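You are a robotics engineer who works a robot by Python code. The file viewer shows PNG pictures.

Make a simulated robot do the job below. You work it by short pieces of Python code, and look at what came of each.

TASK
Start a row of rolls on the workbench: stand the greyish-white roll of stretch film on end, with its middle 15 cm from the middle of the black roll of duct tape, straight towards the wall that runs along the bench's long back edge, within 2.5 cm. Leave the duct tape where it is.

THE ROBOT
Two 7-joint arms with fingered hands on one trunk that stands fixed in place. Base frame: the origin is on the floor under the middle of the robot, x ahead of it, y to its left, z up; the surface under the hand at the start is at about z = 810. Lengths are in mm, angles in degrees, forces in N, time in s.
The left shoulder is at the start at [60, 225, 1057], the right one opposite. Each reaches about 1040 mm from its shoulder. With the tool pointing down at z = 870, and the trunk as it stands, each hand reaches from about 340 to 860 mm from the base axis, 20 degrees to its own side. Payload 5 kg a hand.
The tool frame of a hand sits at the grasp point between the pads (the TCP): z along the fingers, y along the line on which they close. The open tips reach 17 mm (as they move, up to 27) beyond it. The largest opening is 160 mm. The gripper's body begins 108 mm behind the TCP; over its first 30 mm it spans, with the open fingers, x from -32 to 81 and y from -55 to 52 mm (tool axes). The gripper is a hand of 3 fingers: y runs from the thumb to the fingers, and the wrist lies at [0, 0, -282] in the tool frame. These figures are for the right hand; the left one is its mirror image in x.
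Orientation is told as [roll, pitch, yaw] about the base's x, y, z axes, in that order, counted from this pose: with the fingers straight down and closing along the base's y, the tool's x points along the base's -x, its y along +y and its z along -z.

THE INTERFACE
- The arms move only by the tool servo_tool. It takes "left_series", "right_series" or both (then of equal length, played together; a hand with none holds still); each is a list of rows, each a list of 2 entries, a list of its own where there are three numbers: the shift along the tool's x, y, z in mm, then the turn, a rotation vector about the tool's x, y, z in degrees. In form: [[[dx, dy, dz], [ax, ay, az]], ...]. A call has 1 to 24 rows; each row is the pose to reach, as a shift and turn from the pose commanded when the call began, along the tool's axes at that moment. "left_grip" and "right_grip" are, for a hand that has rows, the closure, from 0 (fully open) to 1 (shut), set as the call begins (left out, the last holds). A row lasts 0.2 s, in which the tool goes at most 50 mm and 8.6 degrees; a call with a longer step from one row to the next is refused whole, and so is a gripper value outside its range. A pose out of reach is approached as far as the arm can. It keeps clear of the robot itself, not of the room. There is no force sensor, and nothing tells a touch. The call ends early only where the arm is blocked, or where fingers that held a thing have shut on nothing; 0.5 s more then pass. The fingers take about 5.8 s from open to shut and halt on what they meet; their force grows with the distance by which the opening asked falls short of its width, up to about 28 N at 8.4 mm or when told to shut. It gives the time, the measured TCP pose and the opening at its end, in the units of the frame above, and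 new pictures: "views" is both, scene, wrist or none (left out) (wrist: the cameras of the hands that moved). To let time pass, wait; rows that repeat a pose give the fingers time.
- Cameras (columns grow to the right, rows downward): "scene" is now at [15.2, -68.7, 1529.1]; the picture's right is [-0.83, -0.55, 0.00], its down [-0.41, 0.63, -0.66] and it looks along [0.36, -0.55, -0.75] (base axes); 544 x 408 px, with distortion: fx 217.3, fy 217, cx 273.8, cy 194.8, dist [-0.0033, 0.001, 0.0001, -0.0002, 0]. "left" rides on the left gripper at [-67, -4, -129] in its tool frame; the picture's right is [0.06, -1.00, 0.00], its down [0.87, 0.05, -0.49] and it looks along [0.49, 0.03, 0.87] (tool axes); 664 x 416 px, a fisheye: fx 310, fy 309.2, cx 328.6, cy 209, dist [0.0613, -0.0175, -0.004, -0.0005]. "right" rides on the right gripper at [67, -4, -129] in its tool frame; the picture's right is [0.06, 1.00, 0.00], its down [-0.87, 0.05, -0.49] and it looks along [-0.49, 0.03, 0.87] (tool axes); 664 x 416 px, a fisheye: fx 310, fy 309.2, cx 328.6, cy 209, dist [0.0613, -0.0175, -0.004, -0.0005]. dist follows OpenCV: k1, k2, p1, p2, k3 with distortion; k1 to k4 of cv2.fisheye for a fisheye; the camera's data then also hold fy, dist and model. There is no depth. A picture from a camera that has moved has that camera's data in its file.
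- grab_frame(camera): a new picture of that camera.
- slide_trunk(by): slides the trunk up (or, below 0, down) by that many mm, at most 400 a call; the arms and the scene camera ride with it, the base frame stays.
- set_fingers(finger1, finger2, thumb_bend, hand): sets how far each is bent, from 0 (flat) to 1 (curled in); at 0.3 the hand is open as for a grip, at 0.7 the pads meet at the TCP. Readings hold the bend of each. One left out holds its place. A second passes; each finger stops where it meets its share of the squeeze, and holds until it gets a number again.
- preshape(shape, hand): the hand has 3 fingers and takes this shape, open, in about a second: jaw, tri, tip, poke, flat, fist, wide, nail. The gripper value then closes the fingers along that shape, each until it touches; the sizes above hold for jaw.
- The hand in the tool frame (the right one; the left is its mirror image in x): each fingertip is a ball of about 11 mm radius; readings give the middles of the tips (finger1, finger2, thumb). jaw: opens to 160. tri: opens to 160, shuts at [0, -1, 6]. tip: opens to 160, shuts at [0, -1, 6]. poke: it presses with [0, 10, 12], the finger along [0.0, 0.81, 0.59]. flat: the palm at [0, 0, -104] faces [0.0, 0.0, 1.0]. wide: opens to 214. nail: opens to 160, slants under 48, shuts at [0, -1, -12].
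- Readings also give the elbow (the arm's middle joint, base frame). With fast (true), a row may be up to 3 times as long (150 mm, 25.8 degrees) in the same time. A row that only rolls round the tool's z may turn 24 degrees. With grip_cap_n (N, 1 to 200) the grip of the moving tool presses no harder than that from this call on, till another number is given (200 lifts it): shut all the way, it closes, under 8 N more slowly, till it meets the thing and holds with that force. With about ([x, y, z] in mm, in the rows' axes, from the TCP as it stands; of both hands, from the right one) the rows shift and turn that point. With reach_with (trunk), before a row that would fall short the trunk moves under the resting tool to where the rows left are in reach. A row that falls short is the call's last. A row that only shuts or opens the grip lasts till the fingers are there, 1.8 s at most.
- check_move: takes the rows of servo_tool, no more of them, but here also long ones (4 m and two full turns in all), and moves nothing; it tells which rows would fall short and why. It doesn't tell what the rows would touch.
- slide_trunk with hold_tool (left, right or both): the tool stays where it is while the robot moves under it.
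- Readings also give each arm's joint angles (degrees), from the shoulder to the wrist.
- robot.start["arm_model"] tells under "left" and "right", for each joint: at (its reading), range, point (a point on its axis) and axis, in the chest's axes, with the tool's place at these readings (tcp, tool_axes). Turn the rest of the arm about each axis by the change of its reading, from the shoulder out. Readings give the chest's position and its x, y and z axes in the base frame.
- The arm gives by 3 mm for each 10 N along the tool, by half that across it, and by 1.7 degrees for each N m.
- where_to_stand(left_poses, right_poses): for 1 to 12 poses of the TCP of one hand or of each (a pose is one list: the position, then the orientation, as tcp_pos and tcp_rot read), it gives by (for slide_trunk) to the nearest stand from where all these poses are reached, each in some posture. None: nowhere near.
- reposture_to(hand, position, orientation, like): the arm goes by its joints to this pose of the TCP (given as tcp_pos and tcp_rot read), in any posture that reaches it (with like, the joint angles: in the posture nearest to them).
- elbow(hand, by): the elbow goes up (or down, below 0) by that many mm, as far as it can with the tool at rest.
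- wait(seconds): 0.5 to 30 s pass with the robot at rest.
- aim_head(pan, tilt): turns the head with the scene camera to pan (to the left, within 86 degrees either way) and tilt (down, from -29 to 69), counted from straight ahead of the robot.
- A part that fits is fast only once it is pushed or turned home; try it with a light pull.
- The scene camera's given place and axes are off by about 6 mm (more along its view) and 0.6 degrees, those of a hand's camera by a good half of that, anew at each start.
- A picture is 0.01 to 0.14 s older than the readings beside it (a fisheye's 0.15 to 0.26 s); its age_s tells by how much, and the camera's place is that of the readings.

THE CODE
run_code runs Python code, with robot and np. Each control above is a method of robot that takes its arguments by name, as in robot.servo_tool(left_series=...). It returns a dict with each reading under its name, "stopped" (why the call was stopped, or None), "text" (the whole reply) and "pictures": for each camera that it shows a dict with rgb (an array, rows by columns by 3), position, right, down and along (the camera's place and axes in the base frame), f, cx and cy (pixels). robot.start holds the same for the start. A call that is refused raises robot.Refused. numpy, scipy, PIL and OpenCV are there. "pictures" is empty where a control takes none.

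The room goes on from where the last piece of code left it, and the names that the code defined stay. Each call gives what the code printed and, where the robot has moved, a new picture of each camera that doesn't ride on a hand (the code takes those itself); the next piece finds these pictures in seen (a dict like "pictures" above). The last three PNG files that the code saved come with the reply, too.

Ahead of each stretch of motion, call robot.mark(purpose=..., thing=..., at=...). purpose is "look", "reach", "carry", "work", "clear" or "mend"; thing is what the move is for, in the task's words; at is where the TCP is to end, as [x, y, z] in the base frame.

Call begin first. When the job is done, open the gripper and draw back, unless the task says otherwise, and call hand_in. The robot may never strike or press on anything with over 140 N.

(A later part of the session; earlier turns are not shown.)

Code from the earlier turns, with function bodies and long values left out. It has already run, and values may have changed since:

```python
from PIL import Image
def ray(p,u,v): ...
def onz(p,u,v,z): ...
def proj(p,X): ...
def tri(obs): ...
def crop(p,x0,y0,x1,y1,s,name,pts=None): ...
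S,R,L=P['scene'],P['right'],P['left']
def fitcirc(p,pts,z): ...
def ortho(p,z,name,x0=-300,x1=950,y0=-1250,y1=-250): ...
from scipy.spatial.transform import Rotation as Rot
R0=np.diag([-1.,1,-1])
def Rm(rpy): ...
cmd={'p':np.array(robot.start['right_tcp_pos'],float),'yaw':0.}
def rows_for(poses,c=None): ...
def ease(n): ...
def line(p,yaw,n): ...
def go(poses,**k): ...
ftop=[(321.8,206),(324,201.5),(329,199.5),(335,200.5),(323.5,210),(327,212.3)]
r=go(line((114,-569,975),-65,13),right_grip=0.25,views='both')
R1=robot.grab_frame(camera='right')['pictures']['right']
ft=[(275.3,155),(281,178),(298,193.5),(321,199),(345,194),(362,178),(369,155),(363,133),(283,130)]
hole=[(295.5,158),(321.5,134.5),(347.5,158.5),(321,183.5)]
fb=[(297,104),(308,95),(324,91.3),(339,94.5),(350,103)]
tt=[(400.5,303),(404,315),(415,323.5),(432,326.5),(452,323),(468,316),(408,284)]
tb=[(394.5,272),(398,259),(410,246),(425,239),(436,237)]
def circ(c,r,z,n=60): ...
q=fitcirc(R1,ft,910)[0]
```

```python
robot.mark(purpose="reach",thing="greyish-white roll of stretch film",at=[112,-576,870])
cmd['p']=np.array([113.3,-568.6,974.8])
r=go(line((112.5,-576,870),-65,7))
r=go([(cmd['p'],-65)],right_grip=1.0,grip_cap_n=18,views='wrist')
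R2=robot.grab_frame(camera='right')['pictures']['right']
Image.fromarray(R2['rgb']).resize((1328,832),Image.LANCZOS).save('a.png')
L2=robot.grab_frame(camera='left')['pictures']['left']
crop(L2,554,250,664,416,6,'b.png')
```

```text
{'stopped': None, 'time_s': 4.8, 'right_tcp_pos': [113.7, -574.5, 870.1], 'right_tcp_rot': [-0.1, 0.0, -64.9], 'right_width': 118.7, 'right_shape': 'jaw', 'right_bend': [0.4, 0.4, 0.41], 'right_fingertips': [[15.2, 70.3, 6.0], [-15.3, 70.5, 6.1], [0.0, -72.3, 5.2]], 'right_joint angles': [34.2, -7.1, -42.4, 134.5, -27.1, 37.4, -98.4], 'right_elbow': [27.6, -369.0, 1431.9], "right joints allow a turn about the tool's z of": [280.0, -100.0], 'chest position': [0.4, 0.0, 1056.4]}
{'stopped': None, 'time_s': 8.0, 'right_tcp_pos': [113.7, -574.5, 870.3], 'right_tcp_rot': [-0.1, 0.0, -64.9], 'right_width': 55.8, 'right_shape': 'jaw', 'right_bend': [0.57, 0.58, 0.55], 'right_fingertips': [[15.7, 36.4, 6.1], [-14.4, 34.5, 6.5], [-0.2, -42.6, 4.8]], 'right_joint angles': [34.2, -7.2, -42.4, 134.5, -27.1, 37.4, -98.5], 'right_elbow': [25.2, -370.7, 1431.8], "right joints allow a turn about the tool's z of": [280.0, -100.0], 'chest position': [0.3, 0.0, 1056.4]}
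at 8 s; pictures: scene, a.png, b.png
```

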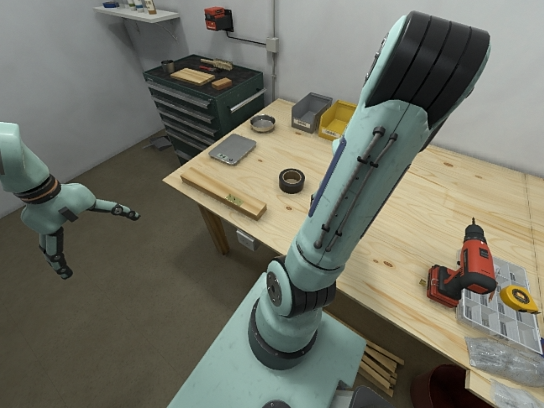

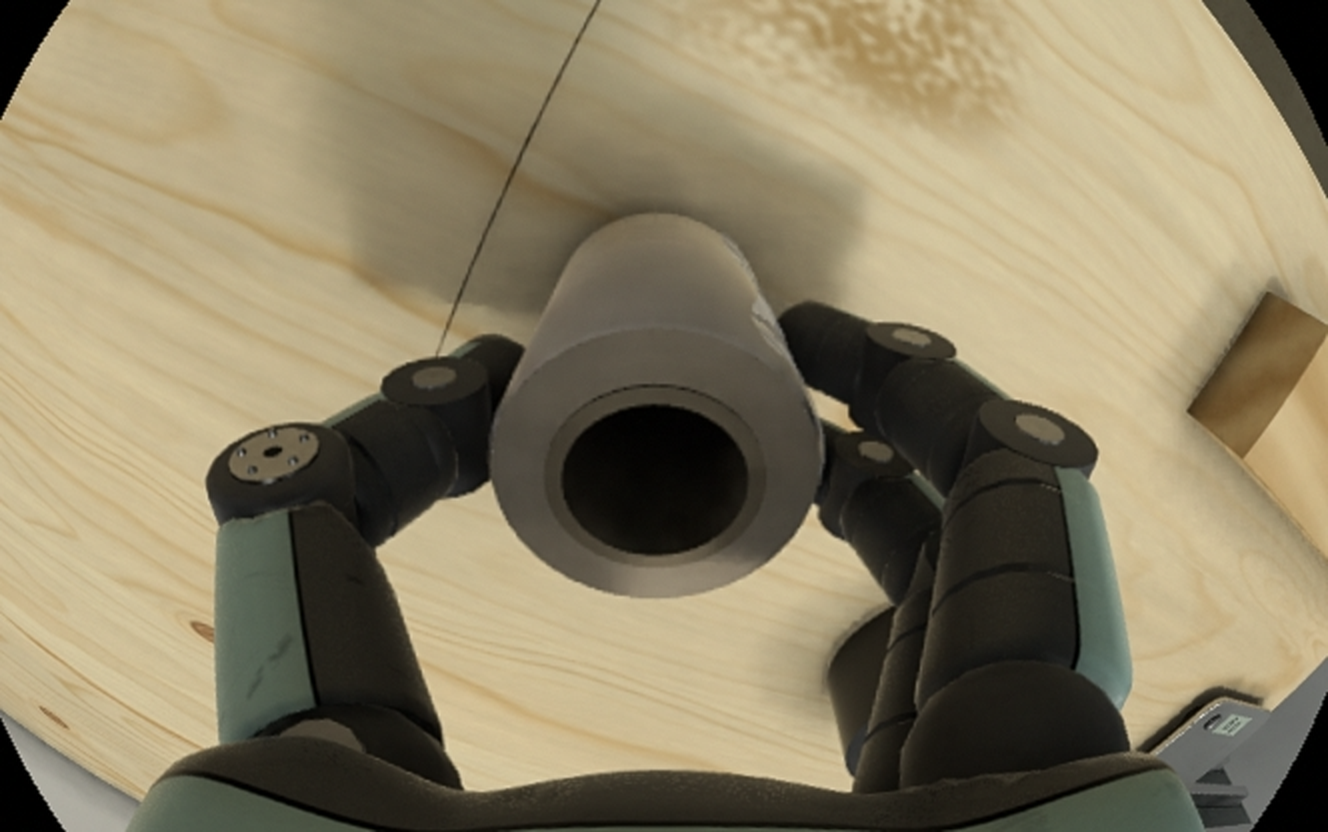

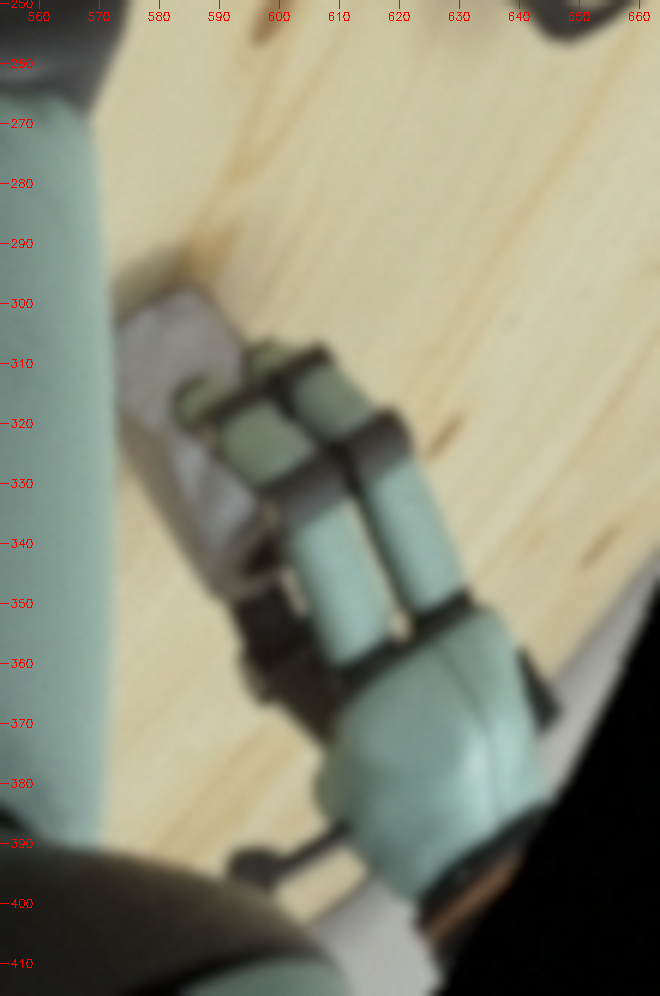

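```python
robot.mark(purpose="carry",thing="greyish-white roll of stretch film",at=[335,-823,870])
p0=cmd['p'].copy(); p5=np.array([334.5,-824.,895])
C=[p0,p0+[0,0,75],np.array([140,-690,965]),np.array([235,-824,965]),p5+[0,0,50],p5]
from math import comb
def bez(C,t): n=len(C)-1; return sum(comb(n,i)*t**i*(1-t)**(n-i)*C[i] for i in range(n+1))
poses=[(bez(C,t),-65) for t in ease(18)]
print(min(np.hypot(p[0]-334,p[1]+674) for p,_ in poses))
r=go(poses)
R3=robot.grab_frame(camera='right')['pictures']['right']
Image.fromarray(R3['rgb']).resize((1328,832),Image.LANCZOS).save('a.png')
S3=robot.grab_frame(camera='scene')['pictures']['scene']
crop(S3,255,100,375,220,7,'b.png')
```

```text
138.30077356833186
{'stopped': None, 'time_s': 12.1, 'right_tcp_pos': [335.2, -823.3, 895.1], 'right_tcp_rot': [-0.1, 0.0, -64.9], 'right_width': 55.6, 'right_shape': 'jaw', 'right_bend': [0.57, 0.58, 0.55], 'right_fingertips': [[15.7, 36.4, 6.1], [-14.4, 34.5, 6.5], [-0.2, -42.6, 4.8]], 'right_joint angles': [41.2, 33.5, -36.5, 68.2, -7.9, 76.4, -119.9], 'right_elbow': [234.2, -503.6, 1292.4], "right joints allow a turn about the tool's z of": [360.0, -60.0], 'chest position': [0.5, -0.1, 1056.4]}
at 12 s; pictures: scene, a.png, b.png
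```

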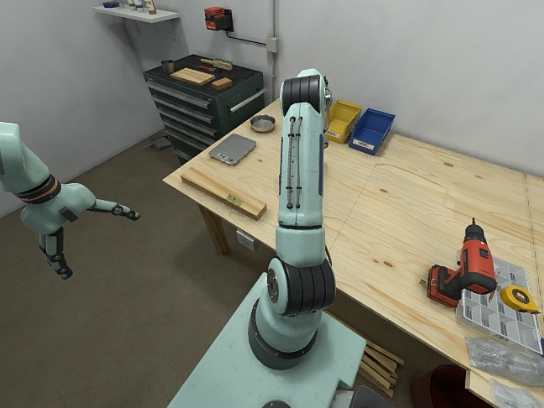

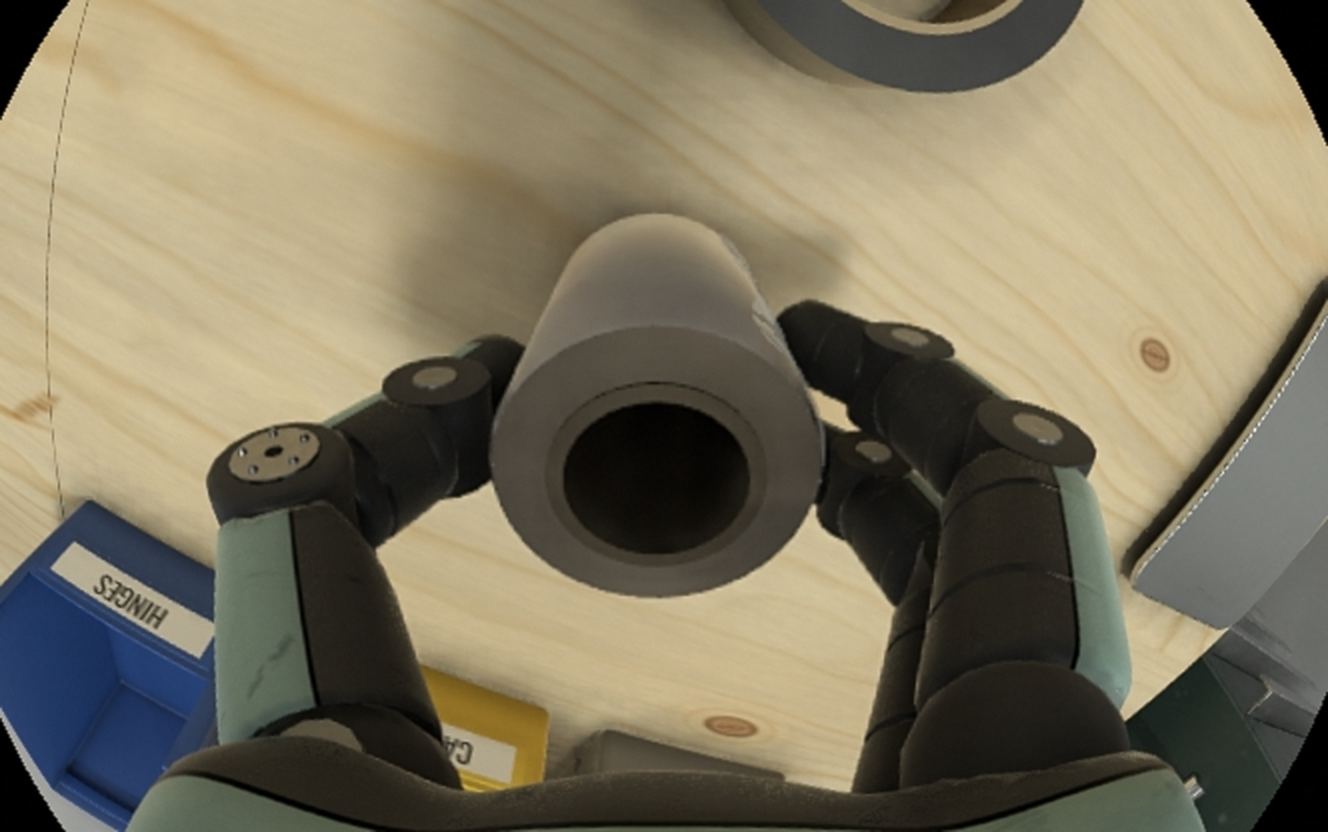

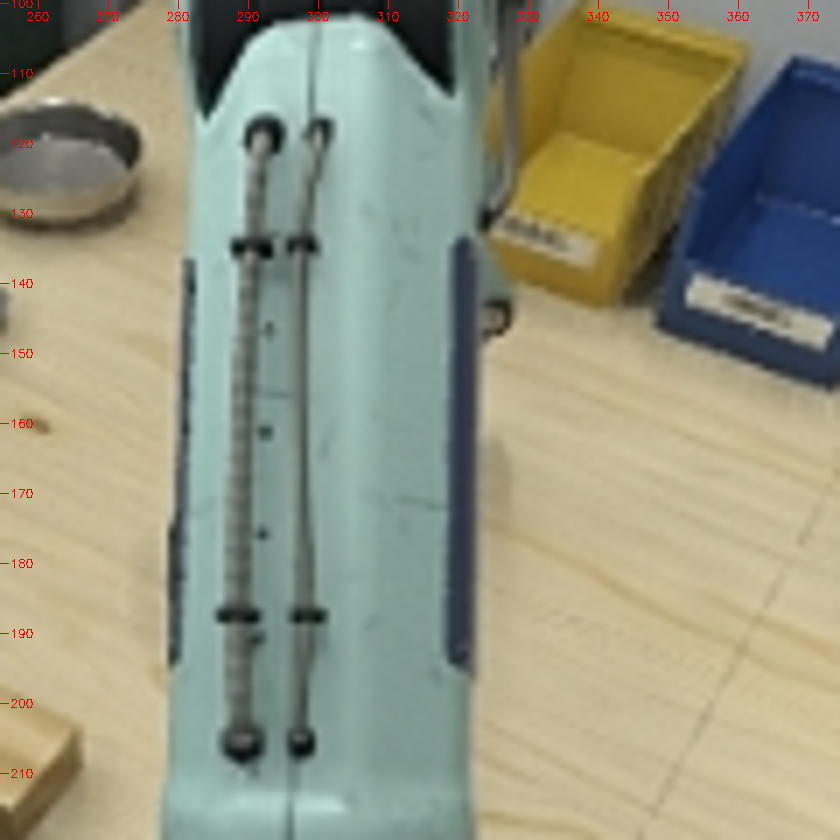

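```python
t3=[(380,2),(395,18),(420,35),(445,44),(470,46),(500,41),(525,25),(540,3)]
for z in (850,855): print('tape',z,fitcirc(R3,t3,z))
h3=[(282,239),(328,201.5),(374.5,239),(328,276)]
print('film',fitcirc(R3,h3,930))
for uv in [(394,132),(450,150),(543,177)]: print('back edge',onz(S3,*uv,810))
```

```text
tape 850 (array([ 336.3, -675.9,   58.2]), np.float64(0.4052680738245229))
tape 855 (array([ 335.4, -678.4,   56.6]), np.float64(0.39371539182309334))
film (array([ 336.8, -825.4,   17.4]), np.float64(0.12147705705063316))
back edge [   41.8 -1398.5   810. ]
back edge [ -252.9 -1386.2   810. ]
back edge [ -644.7 -1394.9   810. ]
at 12 s; pictures: none, as the robot has not moved
```

```python
r=go(line((334.5,-825,869),-65,5))
robot.mark(purpose="clear",thing="greyish-white roll of stretch film",at=[335,-790,1040])
r=go([(cmd['p'],-65)],right_grip=0.35)
R4=robot.grab_frame(camera='right')['pictures']['right']
Image.fromarray(R4['rgb']).resize((1328,832),Image.LANCZOS).save('a.png')
```

```text
{'stopped': None, 'time_s': 13.3, 'right_tcp_pos': [336.0, -825.3, 870.3], 'right_tcp_rot': [-0.1, -0.1, -64.9], 'right_width': 55.6, 'right_shape': 'jaw', 'right_bend': [0.57, 0.58, 0.55], 'right_fingertips': [[15.7, 36.4, 6.1], [-14.4, 34.5, 6.5], [-0.2, -42.6, 4.8]], 'right_joint angles': [42.3, 35.1, -35.7, 69.1, -6.2, 73.2, -119.3], 'right_elbow': [235.9, -507.4, 1282.9], "right joints allow a turn about the tool's z of": [360.0, -60.0], 'chest position': [0.4, -0.1, 1056.5]}
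{'stopped': None, 'time_s': 15.3, 'right_tcp_pos': [335.0, -825.5, 869.0], 'right_tcp_rot': [-0.1, -0.1, -64.9], 'right_width': 103.7, 'right_shape': 'jaw', 'right_bend': [0.44, 0.44, 0.44], 'right_fingertips': [[15.1, 61.7, 6.9], [-14.8, 62.2, 7.6], [-0.4, -64.1, 5.8]], 'right_joint angles': [42.3, 35.2, -35.6, 69.2, -6.1, 73.1, -119.3], 'right_elbow': [234.9, -506.2, 1284.7], "right joints allow a turn about the tool's z of": [360.0, -60.0], 'chest position': [0.4, 0.0, 1056.4]}
at 15 s; pictures: scene, a.png
```

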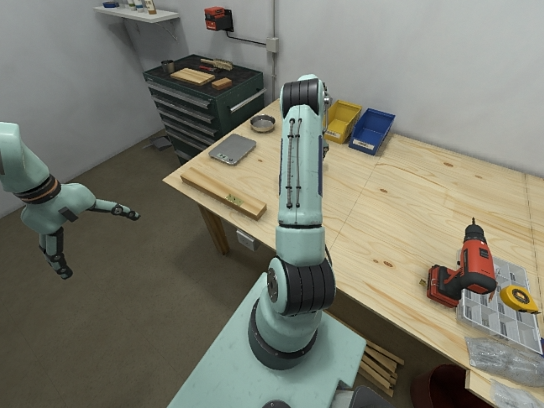

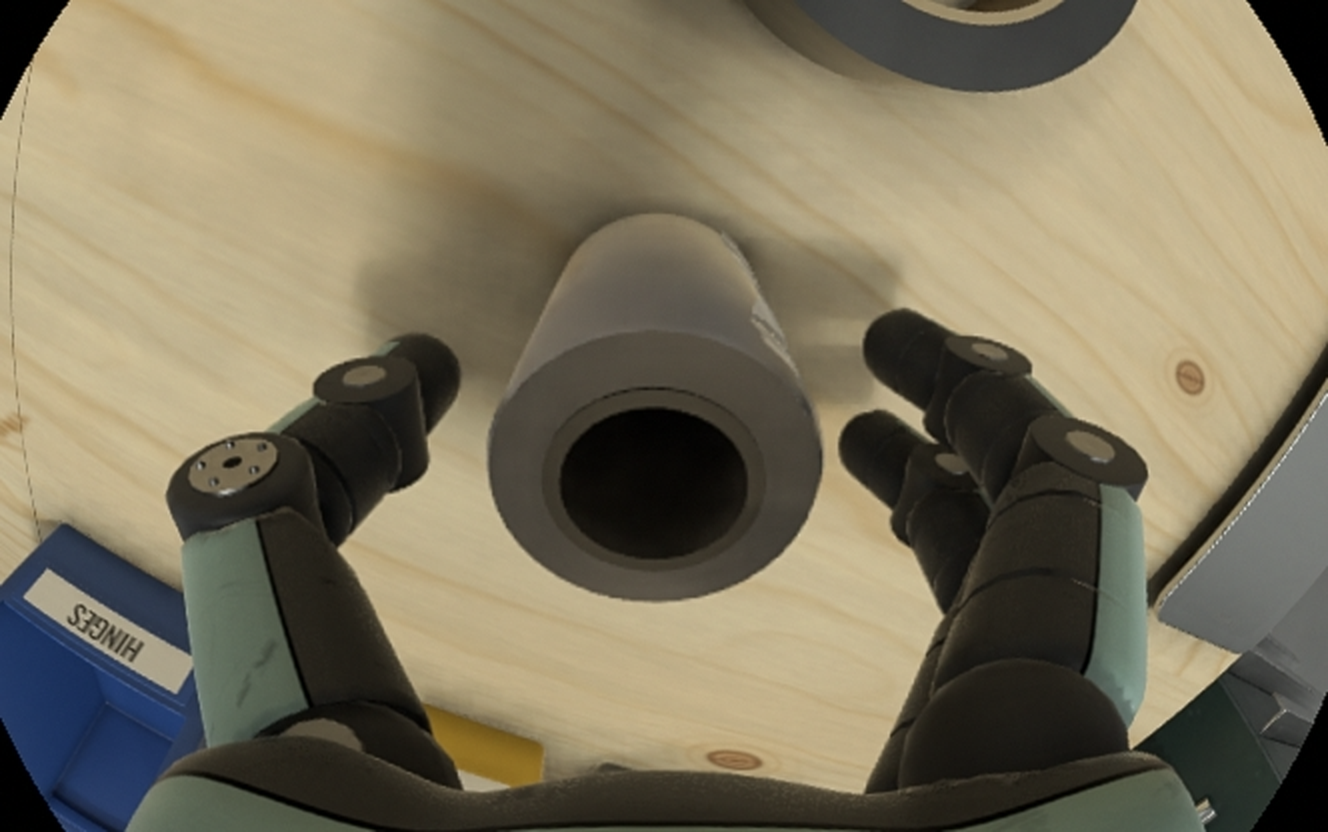

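```python
end=np.array([310.,-720,1050])
robot.mark(purpose="clear",thing="greyish-white roll of stretch film",at=end.tolist())
p0=cmd['p'].copy()
C=[p0,p0+[0,0,90],p0+[0,0,165],end]
r=go([(bez(C,t),-65) for t in ease(10)],right_grip=0.0)
R5=robot.grab_frame(camera='right')['pictures']['right']
crop(R5,200,20,480,300,3,'b.png',proj(R5,np.vstack([circ((335,-675),58,851),circ((335,-825),32,905)])))
Image.fromarray(R5['rgb']).resize((1328,832),Image.LANCZOS).save('a.png')
```

```text
{'stopped': None, 'time_s': 17.8, 'right_tcp_pos': [310.6, -719.2, 1050.8], 'right_tcp_rot': [-0.1, -0.2, -65.1], 'right_width': 159.9, 'right_shape': 'jaw', 'right_bend': [0.3, 0.3, 0.28], 'right_fingertips': [[15.6, 90.4, 6.1], [-15.1, 90.5, 5.8], [0.1, -91.3, 5.1]], 'right_joint angles': [23.6, 9.4, -38.1, 82.9, -29.1, 85.5, -109.5], 'right_elbow': [140.4, -418.1, 1402.2], "right joints allow a turn about the tool's z of": [360.0, -60.0], 'chest position': [0.4, 0.1, 1056.4]}
at 18 s; pictures: scene, b.png, a.png
```

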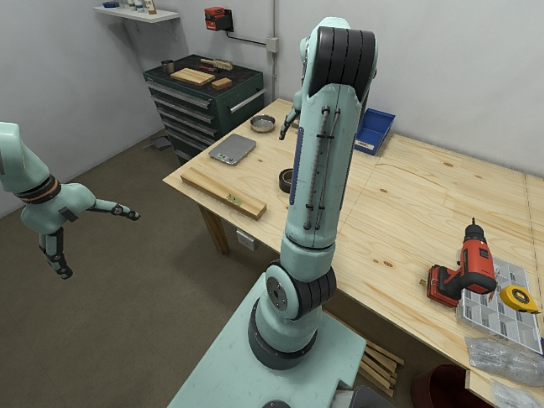

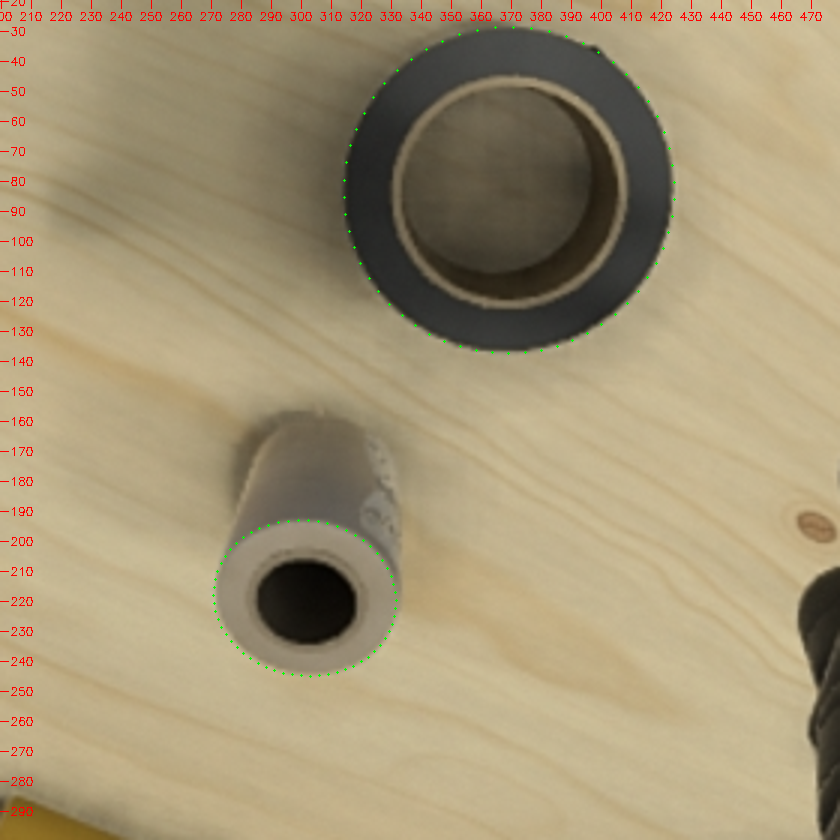

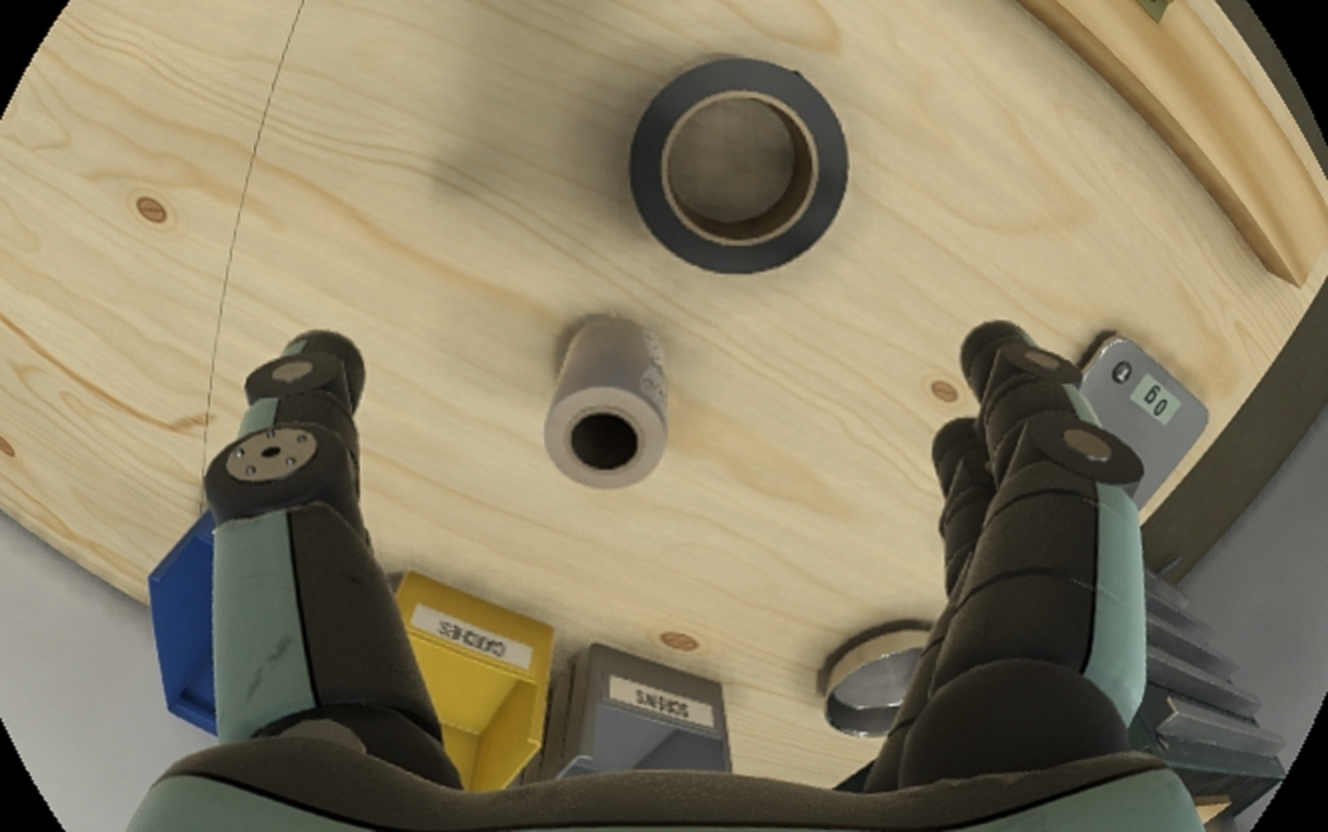

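Request:
hand_in()

```text
Handed in.
```

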